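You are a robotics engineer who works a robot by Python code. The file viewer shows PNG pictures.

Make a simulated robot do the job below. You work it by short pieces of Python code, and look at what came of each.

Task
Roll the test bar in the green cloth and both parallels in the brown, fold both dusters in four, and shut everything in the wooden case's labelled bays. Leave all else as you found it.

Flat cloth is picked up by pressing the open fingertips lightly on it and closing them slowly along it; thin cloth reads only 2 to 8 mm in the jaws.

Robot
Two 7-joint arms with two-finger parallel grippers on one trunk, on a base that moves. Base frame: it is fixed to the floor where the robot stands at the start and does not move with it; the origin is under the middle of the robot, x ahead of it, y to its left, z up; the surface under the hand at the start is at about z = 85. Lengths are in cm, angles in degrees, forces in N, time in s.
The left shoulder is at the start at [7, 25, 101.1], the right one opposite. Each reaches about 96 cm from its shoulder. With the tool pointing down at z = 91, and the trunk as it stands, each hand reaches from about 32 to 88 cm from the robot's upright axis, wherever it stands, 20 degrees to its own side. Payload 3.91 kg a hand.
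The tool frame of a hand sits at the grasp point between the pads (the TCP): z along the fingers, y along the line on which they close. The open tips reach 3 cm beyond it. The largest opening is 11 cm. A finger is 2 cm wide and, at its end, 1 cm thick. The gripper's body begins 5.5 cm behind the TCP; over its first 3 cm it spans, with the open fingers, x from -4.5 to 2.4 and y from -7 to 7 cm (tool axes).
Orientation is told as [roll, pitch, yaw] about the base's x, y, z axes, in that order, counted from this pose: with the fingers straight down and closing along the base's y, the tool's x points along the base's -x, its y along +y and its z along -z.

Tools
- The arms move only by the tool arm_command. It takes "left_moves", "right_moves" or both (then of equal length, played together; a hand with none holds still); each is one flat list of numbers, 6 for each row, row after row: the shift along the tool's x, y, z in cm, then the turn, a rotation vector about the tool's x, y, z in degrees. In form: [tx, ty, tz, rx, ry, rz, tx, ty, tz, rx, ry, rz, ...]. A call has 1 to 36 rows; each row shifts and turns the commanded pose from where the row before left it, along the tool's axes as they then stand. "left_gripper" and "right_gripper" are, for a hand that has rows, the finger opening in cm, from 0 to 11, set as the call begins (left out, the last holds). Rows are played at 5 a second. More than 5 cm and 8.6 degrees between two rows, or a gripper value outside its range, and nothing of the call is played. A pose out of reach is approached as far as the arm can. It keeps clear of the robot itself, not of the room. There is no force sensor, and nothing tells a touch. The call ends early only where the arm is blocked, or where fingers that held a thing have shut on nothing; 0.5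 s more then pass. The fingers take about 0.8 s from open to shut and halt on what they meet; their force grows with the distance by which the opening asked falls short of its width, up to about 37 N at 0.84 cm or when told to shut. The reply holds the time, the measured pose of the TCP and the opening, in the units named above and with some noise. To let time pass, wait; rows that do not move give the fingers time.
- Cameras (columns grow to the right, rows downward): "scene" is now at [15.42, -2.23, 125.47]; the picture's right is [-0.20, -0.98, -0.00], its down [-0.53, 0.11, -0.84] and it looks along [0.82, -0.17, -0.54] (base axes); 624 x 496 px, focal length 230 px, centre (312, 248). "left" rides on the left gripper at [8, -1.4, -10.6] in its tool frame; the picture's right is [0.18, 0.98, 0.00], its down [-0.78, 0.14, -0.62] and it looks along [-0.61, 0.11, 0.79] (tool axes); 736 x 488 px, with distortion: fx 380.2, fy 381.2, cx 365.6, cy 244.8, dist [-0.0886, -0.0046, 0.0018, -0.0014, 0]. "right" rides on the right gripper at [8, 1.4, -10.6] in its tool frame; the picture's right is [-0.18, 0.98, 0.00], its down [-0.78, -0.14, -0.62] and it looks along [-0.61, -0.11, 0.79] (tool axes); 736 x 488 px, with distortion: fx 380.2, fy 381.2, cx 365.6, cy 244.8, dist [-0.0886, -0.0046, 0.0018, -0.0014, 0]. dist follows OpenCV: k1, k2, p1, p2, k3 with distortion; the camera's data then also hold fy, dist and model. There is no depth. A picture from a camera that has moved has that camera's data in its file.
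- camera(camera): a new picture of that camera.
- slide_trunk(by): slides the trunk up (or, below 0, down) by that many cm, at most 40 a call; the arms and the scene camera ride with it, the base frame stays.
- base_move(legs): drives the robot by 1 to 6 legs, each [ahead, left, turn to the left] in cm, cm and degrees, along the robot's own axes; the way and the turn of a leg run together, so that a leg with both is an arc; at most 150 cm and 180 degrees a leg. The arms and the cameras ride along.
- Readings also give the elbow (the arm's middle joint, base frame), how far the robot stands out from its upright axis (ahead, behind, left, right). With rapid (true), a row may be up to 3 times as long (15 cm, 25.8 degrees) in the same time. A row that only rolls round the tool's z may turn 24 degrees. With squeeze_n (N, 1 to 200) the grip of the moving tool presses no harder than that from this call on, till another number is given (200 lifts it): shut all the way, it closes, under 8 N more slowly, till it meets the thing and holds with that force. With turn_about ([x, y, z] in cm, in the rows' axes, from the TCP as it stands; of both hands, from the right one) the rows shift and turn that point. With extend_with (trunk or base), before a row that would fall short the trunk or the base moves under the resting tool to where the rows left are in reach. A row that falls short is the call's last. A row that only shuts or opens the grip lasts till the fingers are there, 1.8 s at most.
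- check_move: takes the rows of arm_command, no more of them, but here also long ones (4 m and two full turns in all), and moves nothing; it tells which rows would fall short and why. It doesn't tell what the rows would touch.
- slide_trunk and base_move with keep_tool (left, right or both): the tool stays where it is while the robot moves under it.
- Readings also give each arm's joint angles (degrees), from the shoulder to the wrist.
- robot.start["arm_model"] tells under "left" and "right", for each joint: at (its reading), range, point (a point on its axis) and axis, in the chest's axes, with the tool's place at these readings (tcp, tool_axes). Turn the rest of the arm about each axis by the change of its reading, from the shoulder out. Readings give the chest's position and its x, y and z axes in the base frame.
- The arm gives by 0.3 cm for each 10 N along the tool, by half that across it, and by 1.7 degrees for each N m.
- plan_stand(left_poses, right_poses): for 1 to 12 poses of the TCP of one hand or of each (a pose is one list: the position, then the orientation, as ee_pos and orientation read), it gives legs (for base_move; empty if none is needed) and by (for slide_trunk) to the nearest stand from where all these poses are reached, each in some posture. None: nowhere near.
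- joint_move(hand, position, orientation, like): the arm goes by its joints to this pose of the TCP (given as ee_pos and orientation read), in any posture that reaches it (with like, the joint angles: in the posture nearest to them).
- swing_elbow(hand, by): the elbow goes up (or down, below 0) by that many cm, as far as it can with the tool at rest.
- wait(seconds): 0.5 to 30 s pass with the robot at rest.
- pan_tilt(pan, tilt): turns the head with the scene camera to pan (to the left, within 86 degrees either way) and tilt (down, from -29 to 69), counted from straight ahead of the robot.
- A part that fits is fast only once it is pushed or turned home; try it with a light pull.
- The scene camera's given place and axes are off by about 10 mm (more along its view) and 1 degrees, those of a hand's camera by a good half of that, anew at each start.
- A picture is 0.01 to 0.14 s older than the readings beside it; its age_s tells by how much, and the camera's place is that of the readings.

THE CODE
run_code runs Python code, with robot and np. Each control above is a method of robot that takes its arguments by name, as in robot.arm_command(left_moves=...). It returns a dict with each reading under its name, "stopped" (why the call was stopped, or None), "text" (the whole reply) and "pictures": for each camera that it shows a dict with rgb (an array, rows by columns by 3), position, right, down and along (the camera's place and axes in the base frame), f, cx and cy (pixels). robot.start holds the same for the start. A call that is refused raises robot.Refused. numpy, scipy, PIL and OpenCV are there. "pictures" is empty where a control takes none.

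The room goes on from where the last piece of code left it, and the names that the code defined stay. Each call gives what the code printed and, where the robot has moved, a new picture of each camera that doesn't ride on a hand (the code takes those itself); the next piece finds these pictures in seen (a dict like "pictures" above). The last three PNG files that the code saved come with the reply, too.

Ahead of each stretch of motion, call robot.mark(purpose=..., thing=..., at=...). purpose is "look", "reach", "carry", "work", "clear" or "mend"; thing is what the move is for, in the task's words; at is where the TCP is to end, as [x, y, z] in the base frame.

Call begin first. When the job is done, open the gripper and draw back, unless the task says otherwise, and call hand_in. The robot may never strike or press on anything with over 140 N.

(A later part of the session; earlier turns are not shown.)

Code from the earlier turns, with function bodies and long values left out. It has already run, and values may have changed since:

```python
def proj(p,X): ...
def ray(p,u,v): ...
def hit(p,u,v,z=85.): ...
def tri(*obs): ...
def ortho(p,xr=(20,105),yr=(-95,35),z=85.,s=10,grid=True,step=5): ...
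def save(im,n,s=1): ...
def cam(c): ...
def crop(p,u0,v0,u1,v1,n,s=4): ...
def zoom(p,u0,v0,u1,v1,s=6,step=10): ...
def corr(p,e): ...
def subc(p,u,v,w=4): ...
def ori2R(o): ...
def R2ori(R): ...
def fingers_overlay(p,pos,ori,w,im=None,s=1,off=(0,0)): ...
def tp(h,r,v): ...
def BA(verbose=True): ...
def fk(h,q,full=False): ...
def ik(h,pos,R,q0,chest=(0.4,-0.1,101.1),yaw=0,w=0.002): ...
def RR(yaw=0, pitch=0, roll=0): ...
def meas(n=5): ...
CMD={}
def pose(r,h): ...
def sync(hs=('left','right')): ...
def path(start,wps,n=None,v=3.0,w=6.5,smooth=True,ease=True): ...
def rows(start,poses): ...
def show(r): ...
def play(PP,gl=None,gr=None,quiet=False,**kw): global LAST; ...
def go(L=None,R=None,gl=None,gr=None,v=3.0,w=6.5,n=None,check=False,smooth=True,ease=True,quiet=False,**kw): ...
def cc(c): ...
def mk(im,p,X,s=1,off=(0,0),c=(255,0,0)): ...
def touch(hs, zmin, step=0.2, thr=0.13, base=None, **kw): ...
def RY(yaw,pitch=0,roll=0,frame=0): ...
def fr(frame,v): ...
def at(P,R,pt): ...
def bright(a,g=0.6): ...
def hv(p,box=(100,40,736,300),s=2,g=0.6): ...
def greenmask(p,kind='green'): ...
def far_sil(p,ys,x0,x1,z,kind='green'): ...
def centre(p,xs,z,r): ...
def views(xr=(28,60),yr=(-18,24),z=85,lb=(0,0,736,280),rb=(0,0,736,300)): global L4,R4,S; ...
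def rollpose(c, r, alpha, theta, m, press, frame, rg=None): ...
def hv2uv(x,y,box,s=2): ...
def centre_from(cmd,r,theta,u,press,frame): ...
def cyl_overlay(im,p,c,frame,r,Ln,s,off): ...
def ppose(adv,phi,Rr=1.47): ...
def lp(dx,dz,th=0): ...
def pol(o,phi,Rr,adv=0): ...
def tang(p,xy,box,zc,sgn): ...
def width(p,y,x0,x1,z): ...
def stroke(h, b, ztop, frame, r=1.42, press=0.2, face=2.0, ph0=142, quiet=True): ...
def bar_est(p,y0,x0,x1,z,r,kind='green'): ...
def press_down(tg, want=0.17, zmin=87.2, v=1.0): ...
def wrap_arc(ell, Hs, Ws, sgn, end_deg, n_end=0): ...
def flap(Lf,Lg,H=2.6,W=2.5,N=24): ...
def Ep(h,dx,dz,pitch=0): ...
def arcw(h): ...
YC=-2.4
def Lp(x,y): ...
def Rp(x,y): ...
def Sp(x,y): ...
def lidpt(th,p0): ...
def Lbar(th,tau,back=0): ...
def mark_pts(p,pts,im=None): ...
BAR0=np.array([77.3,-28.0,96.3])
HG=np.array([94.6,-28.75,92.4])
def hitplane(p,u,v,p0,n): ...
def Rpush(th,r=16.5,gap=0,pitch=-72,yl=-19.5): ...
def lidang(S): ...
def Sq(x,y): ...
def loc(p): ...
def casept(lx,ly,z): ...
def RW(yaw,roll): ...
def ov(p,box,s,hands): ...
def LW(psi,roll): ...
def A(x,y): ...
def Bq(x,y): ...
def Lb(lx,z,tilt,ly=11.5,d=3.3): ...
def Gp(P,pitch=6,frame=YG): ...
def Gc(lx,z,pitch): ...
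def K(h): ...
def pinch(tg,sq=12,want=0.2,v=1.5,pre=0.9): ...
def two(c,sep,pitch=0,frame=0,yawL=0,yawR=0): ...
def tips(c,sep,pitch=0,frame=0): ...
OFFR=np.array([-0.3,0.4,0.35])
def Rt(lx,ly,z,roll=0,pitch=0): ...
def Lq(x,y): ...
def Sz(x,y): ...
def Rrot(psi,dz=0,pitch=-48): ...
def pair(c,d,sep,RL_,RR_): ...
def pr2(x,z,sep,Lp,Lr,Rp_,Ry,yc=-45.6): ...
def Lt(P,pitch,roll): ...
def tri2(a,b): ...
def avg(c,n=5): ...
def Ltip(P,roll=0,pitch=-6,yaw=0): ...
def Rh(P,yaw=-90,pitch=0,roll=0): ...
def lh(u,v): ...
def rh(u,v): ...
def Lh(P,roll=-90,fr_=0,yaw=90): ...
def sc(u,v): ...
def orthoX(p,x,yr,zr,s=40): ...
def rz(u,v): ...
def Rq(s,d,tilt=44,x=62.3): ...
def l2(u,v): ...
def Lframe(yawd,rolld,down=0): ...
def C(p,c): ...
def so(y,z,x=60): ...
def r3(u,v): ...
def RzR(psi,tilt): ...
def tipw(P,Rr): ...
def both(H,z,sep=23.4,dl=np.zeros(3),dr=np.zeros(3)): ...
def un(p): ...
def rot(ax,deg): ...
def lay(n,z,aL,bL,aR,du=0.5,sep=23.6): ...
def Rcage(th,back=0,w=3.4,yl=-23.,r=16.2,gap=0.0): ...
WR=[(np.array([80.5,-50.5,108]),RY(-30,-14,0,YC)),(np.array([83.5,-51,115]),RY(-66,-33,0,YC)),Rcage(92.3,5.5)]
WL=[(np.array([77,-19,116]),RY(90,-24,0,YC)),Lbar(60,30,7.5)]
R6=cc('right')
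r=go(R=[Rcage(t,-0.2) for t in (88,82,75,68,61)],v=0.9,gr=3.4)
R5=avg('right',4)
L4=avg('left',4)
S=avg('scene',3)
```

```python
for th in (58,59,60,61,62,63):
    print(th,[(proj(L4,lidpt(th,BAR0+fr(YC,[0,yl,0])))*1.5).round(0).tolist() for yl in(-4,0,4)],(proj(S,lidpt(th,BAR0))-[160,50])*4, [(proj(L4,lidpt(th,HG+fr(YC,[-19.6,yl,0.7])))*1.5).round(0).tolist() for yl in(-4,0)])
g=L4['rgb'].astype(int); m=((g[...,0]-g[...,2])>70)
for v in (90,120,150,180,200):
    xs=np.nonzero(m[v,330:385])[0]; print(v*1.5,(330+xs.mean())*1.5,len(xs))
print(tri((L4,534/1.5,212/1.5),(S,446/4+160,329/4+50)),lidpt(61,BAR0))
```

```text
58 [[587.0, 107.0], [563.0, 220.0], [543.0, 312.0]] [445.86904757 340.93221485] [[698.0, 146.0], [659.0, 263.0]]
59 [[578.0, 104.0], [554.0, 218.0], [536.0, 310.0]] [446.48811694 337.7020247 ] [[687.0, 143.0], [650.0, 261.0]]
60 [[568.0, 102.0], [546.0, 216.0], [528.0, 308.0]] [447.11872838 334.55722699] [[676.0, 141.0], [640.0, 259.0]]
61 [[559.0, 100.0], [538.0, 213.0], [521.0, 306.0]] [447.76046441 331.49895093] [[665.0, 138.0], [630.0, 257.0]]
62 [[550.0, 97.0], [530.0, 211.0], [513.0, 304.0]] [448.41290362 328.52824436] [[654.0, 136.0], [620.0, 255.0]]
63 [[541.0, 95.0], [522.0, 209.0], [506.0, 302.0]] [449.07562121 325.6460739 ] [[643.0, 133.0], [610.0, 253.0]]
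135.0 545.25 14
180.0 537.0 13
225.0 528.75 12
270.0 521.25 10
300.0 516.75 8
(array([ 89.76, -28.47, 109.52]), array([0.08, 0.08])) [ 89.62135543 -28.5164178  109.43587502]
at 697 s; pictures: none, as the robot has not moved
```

```python
TH0=61.8
ARC=[(56,31),(48,32),(40,33),(32,33),(24,33),(16,33),(9,33),(4,33),(0,33)]
r=go(L=[Lbar(TH0,30,3.5),Lbar(TH0,30)],v=1.3,check=True)
if 'every row' in r['text']:
    robot.mark(purpose='reach',thing="lid's handle",at=Lbar(TH0,30)[0].round(1).tolist())
    r=go(L=[Lbar(TH0,30,3.5),Lbar(TH0,30)],v=1.3,quiet=True)
    r=go(L=[],n=2,gl=0,squeeze_n=12)
    L4=avg('left',3); save(bright(L4['rgb'],0.8),'l.png',1.3)
    WR=[Rcage(61,3.0),(Rcage(61,7)[0]+[-0.5,-1.5,-0.5],RY(-90,-43,0,YC)),(np.array([66,-62,115.]),RY(-80,-25,0,YC))]
    r=go(R=WR,v=2.5,check=True)
```

```text
8 rows; every row is in reach
t=700.5 stopped=None
 L [89.17, -28.54, 110.64] [-30.3, -0.3, 87.2] w=0.98 dev=[-0.09 -0.04  0.1 ] [ 0.3 -0.3 -0.4] q=[110, 22, -100, 70, -94, 73, -43] el=[53, -2, 124]
 R [84.71, -51.07, 110.06] [45.1, 0.0, -92.2] w=3.33 dev=[ 0.08 -0.11  0.01] [-0.  -0.1  0.2] q=[115, 27, -106, 90, -111, 67, -18] el=[50, -82, 126] chest [10.41, -40.23, 111.11] ["left joints allow a turn about the tool's z of: [120.0, -210.0]"]
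12 rows; every row is in reach
at 701 s; pictures: scene, l.png
```

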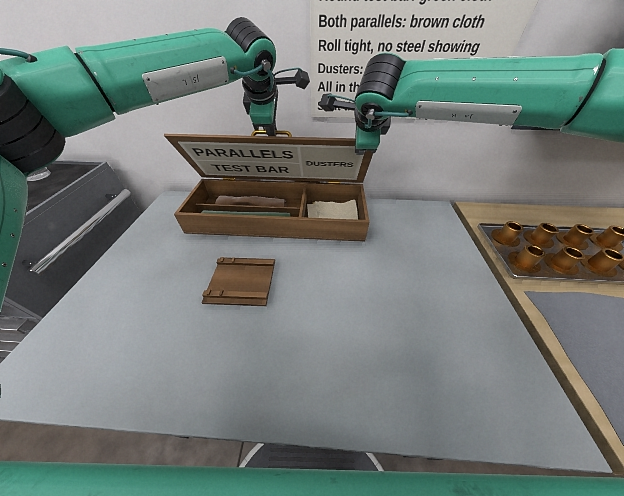

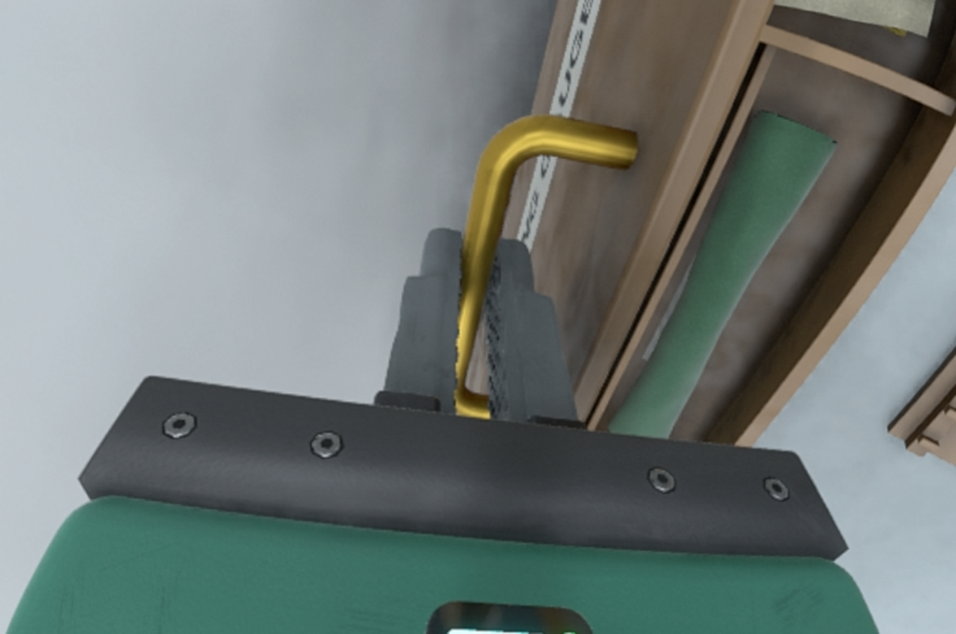

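```python
robot.mark(purpose='clear',thing="wooden case's lid (right hand)",at=[66,-62,115])
r=go(R=WR,v=2.5,quiet=True)
print(r['left_width'],r['left_ee_pos'])
WLs=[Lbar(t,a) for t,a in ARC[:-1]]+[Lbar(0.6,33)]
r=go(L=WLs,v=1.2,check=True)
if 'every row' in r['text']:
    robot.mark(purpose='work',thing="wooden case's lid (shut it)",at=Lbar(0,33)[0].round(1).tolist())
    r=go(L=WLs,v=1.2)
    L4=avg('left',3); S=avg('scene',4); R5=avg('right',3)
    save(S['rgb'][100:280,150:400],'s.png',4.5); save(bright(L4['rgb'],0.8),'l.png',1.3); save(bright(R5['rgb'],0.8),'r.png',1.3)
```

```text
0.98 [89.17, -28.54, 110.64]
20 rows; every row is in reach
t=707.7 stopped=None
 L [76.63, -28.07, 97.5] [-32.9, -0.3, 87.4] w=0.98 dev=[-0.06 -0.1   0.01] [ 0.3  0.1 -0.2] q=[107, 33, -108, 104, -111, 67, -16] el=[50, 5, 120]
 R [66.14, -62.19, 115.01] [24.9, -4.3, -83.3] w=3.33 dev=[ 0.14 -0.19  0.01] [-0.1 -0.2  0. ] q=[126, 49, -101, 113, -85, 86, -34] el=[40, -94, 128] chest [10.35, -40.24, 111.21] ["left joints allow a turn about the tool's z of: [160.0, -230.0]"]
at 708 s; pictures: scene, s.png, l.png, r.png
```

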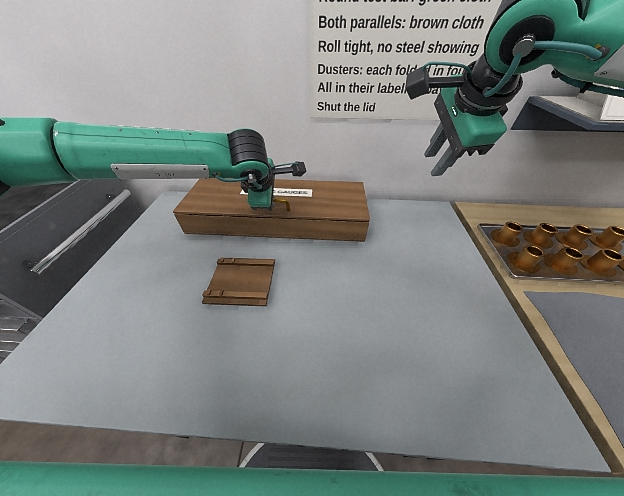

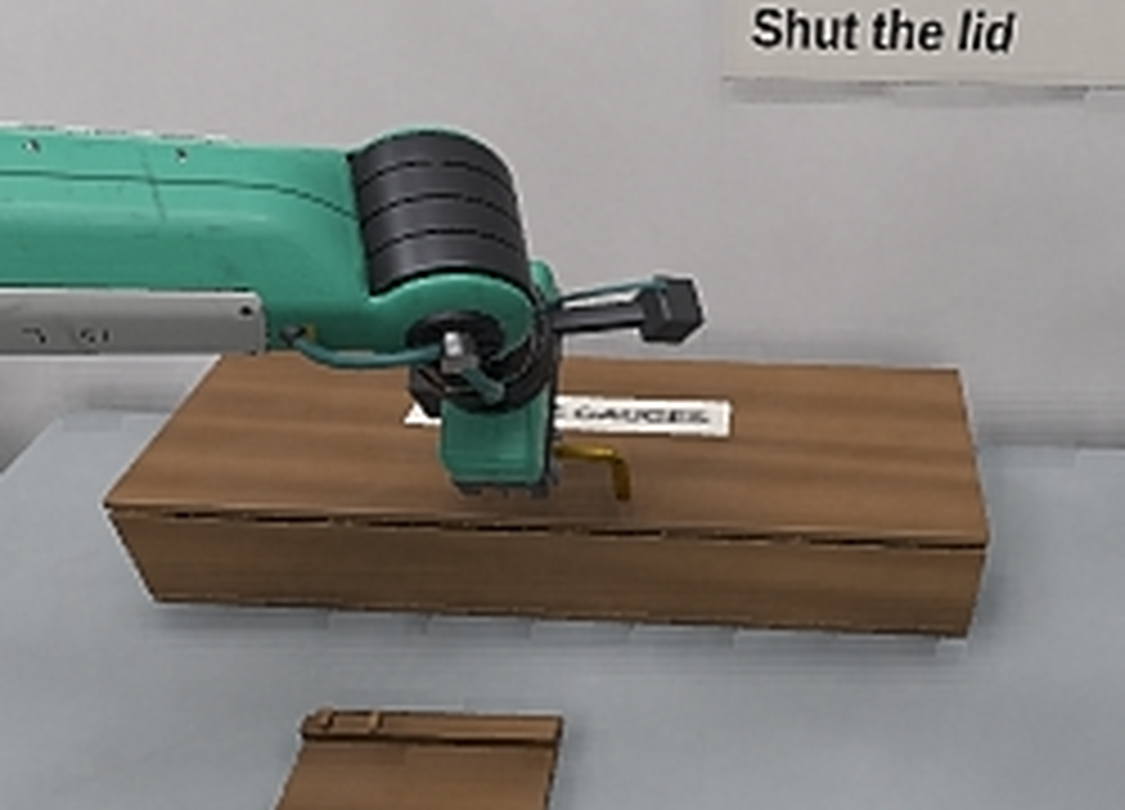

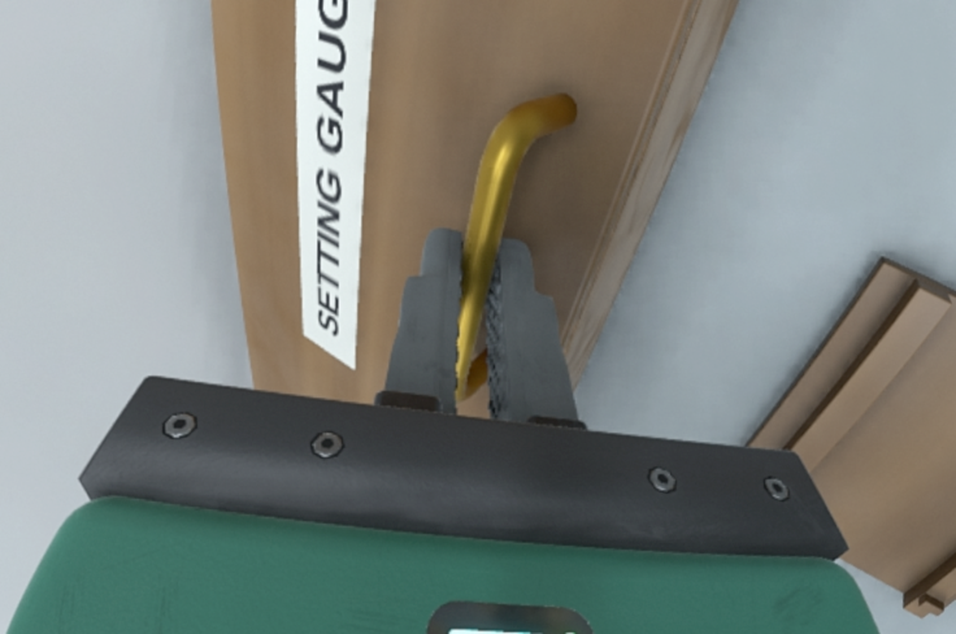

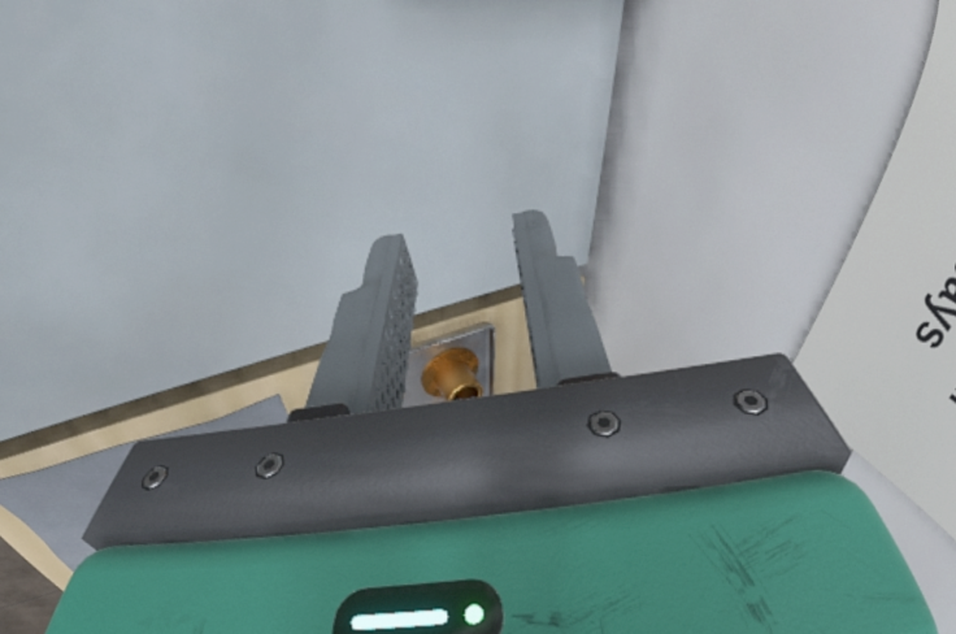

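```python
WLs=[Lbar(0,33,3.0),Lbar(0,31,8),(np.array([63,-19,112.]),RY(90,-22,0,YC))]
r=go(L=[Lbar(0,33)]+WLs,v=2.5,check=True)
if 'every row' in r['text']:
    go(L=[Lbar(0,33)],n=1,quiet=True)
    robot.mark(purpose='clear',thing="lid's handle",at=[63,-19,112])
    go(L=[],n=1,gl=2.2,quiet=True)
    r=go(L=WLs,v=2.4)
    S=avg('scene',6); L4=avg('left',3)
    save(S['rgb'][130:330,150:400],'s.png',4.5); save(bright(L4['rgb'],0.8),'l.png',1.3)
    save(robot.start['pictures']['scene']['rgb'],'s0.png',1.6)
```

```text
12 rows; every row is in reach
t=711.6 stopped=None
 L [62.86, -19.06, 111.99] [-22.1, 0.3, 87.7] w=2.18 dev=[-0.14 -0.06 -0.01] [-0.3 -0.1  0.1] q=[123, 51, -98, 119, -84, 86, -25] el=[40, 15, 126]
 R [66.16, -62.17, 115.01] [24.9, -4.3, -83.3] w=3.33 dev=[ 0.16 -0.17  0.01] [-0.1 -0.2  0. ] q=[126, 48, -101, 113, -85, 86, -35] el=[40, -94, 127] chest [10.31, -40.22, 111.07] ["left joints allow a turn about the tool's z of: [140.0, -200.0]"]
at 712 s; pictures: scene, s.png, l.png, s0.png
```

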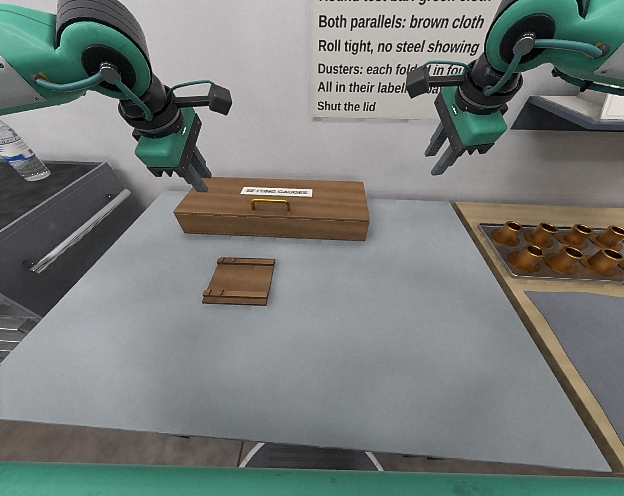

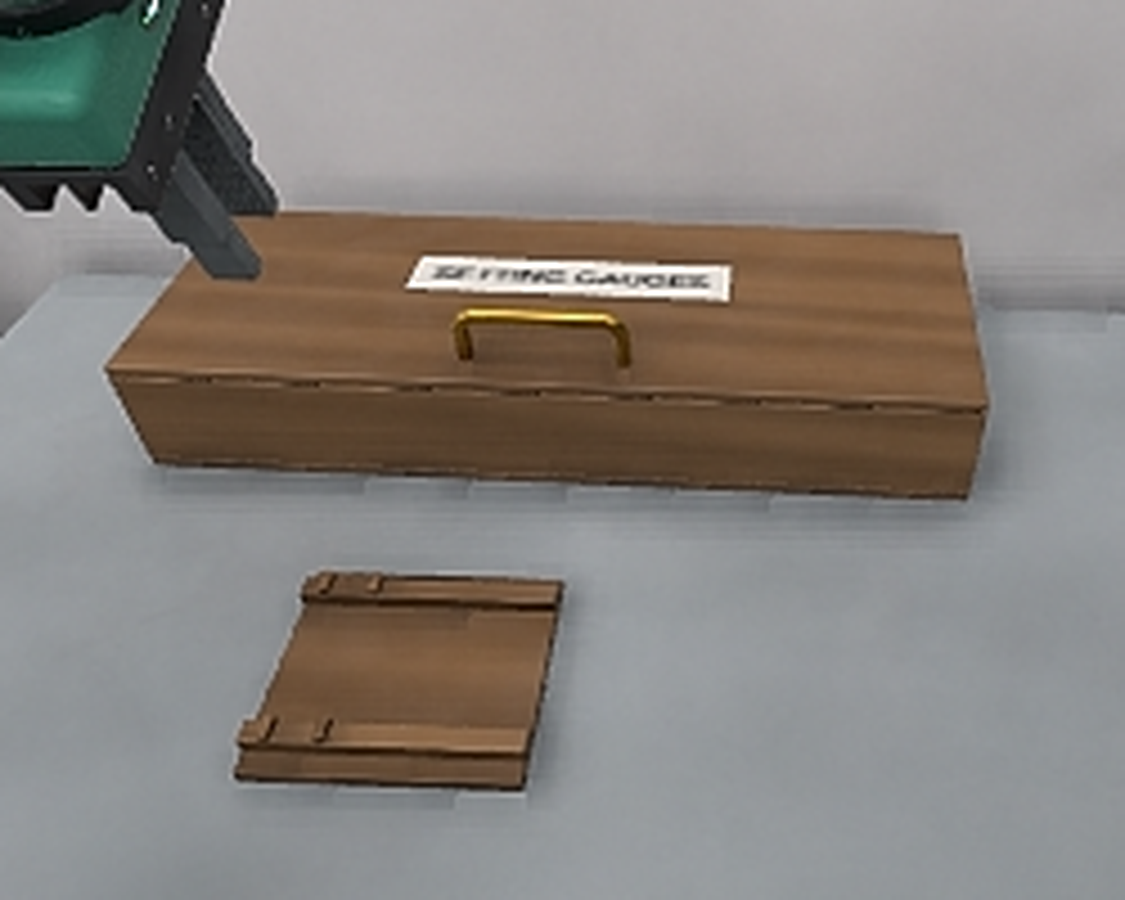

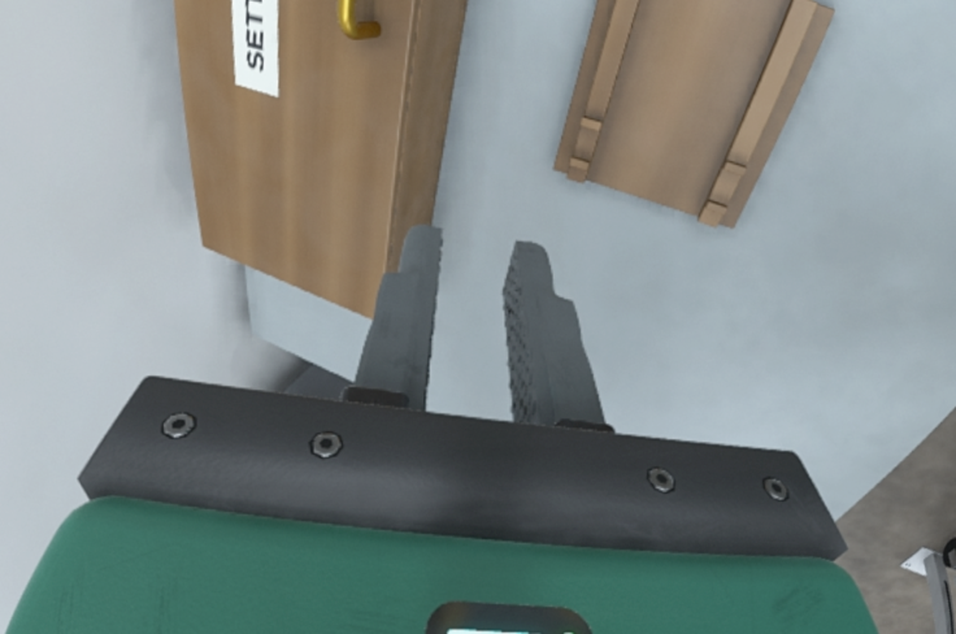

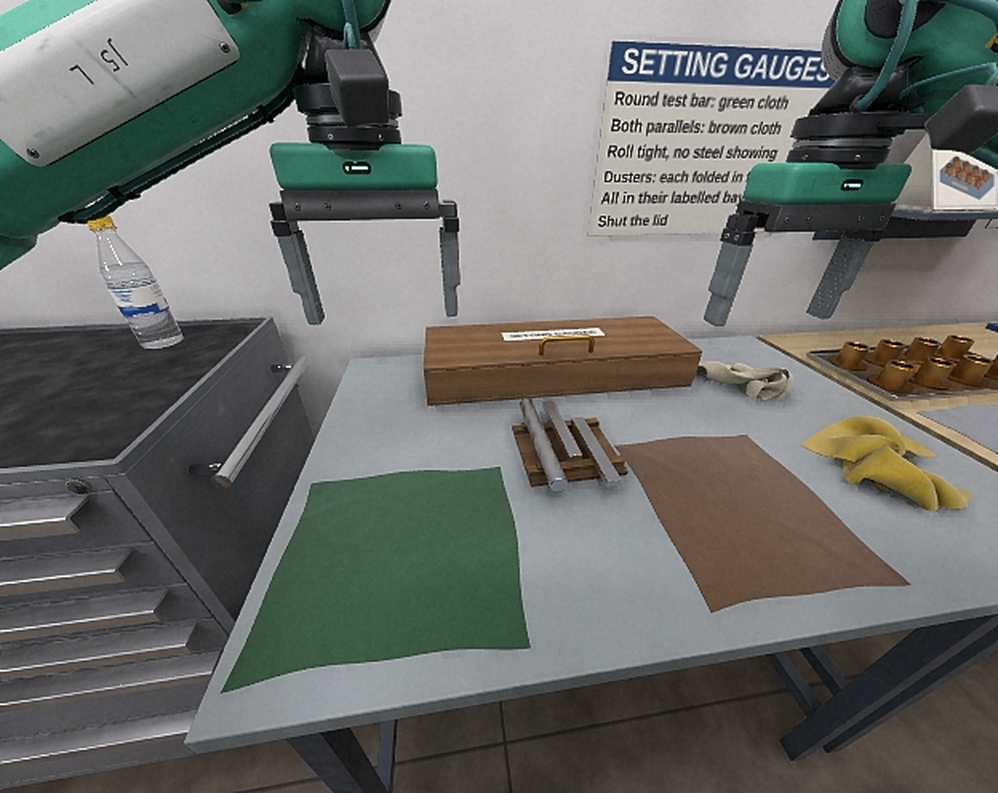

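```python
P0=C(robot.start['pictures']['scene'],'scene')
print('rack start',[hit(P0,u/1.6,v/1.6,85.2)[:2].round(1).tolist() for u,v in((531,487),(627,475))])
print('rack now  ',[hit(S,u/4.5+150,v/4.5+130,85.2)[:2].round(1).tolist() for u,v in((235,780),(524,788))])
print('case start',[hit(P0,u/1.6,v/1.6,85)[:2].round(1).tolist() for u,v in((428,405),(692,387))])
print('case now  ',[hit(S,u/4.5+150,v/4.5+130,85)[:2].round(1).tolist() for u,v in((156,463),(967,498))])
print('lid front corners',[hitplane(S,u/4.5+150,v/4.5+130,casept(0,0,92),fr(YC,[1,0,0]))[2].round(2) for u,v in((107,369),(988,401))],[hitplane(P0,u/1.6,v/1.6,casept(0,0,92),fr(YC,[1,0,0]))[2].round(2) for u,v in((424,366),(701,351))])
```

```text
rack start [[51.8, -14.3], [51.5, -29.0]]
rack now   [[52.1, -14.6], [51.9, -29.5]]
case start [[76.2, -0.3], [73.0, -54.8]]
case now   [[76.2, -0.6], [73.9, -55.2]]
lid front corners [np.float64(92.87), np.float64(93.08)] [np.float64(93.44), np.float64(92.86)]
at 712 s; pictures: none, as the robot has not moved
```

Request:
hand_in()

```text
Handed in.
```

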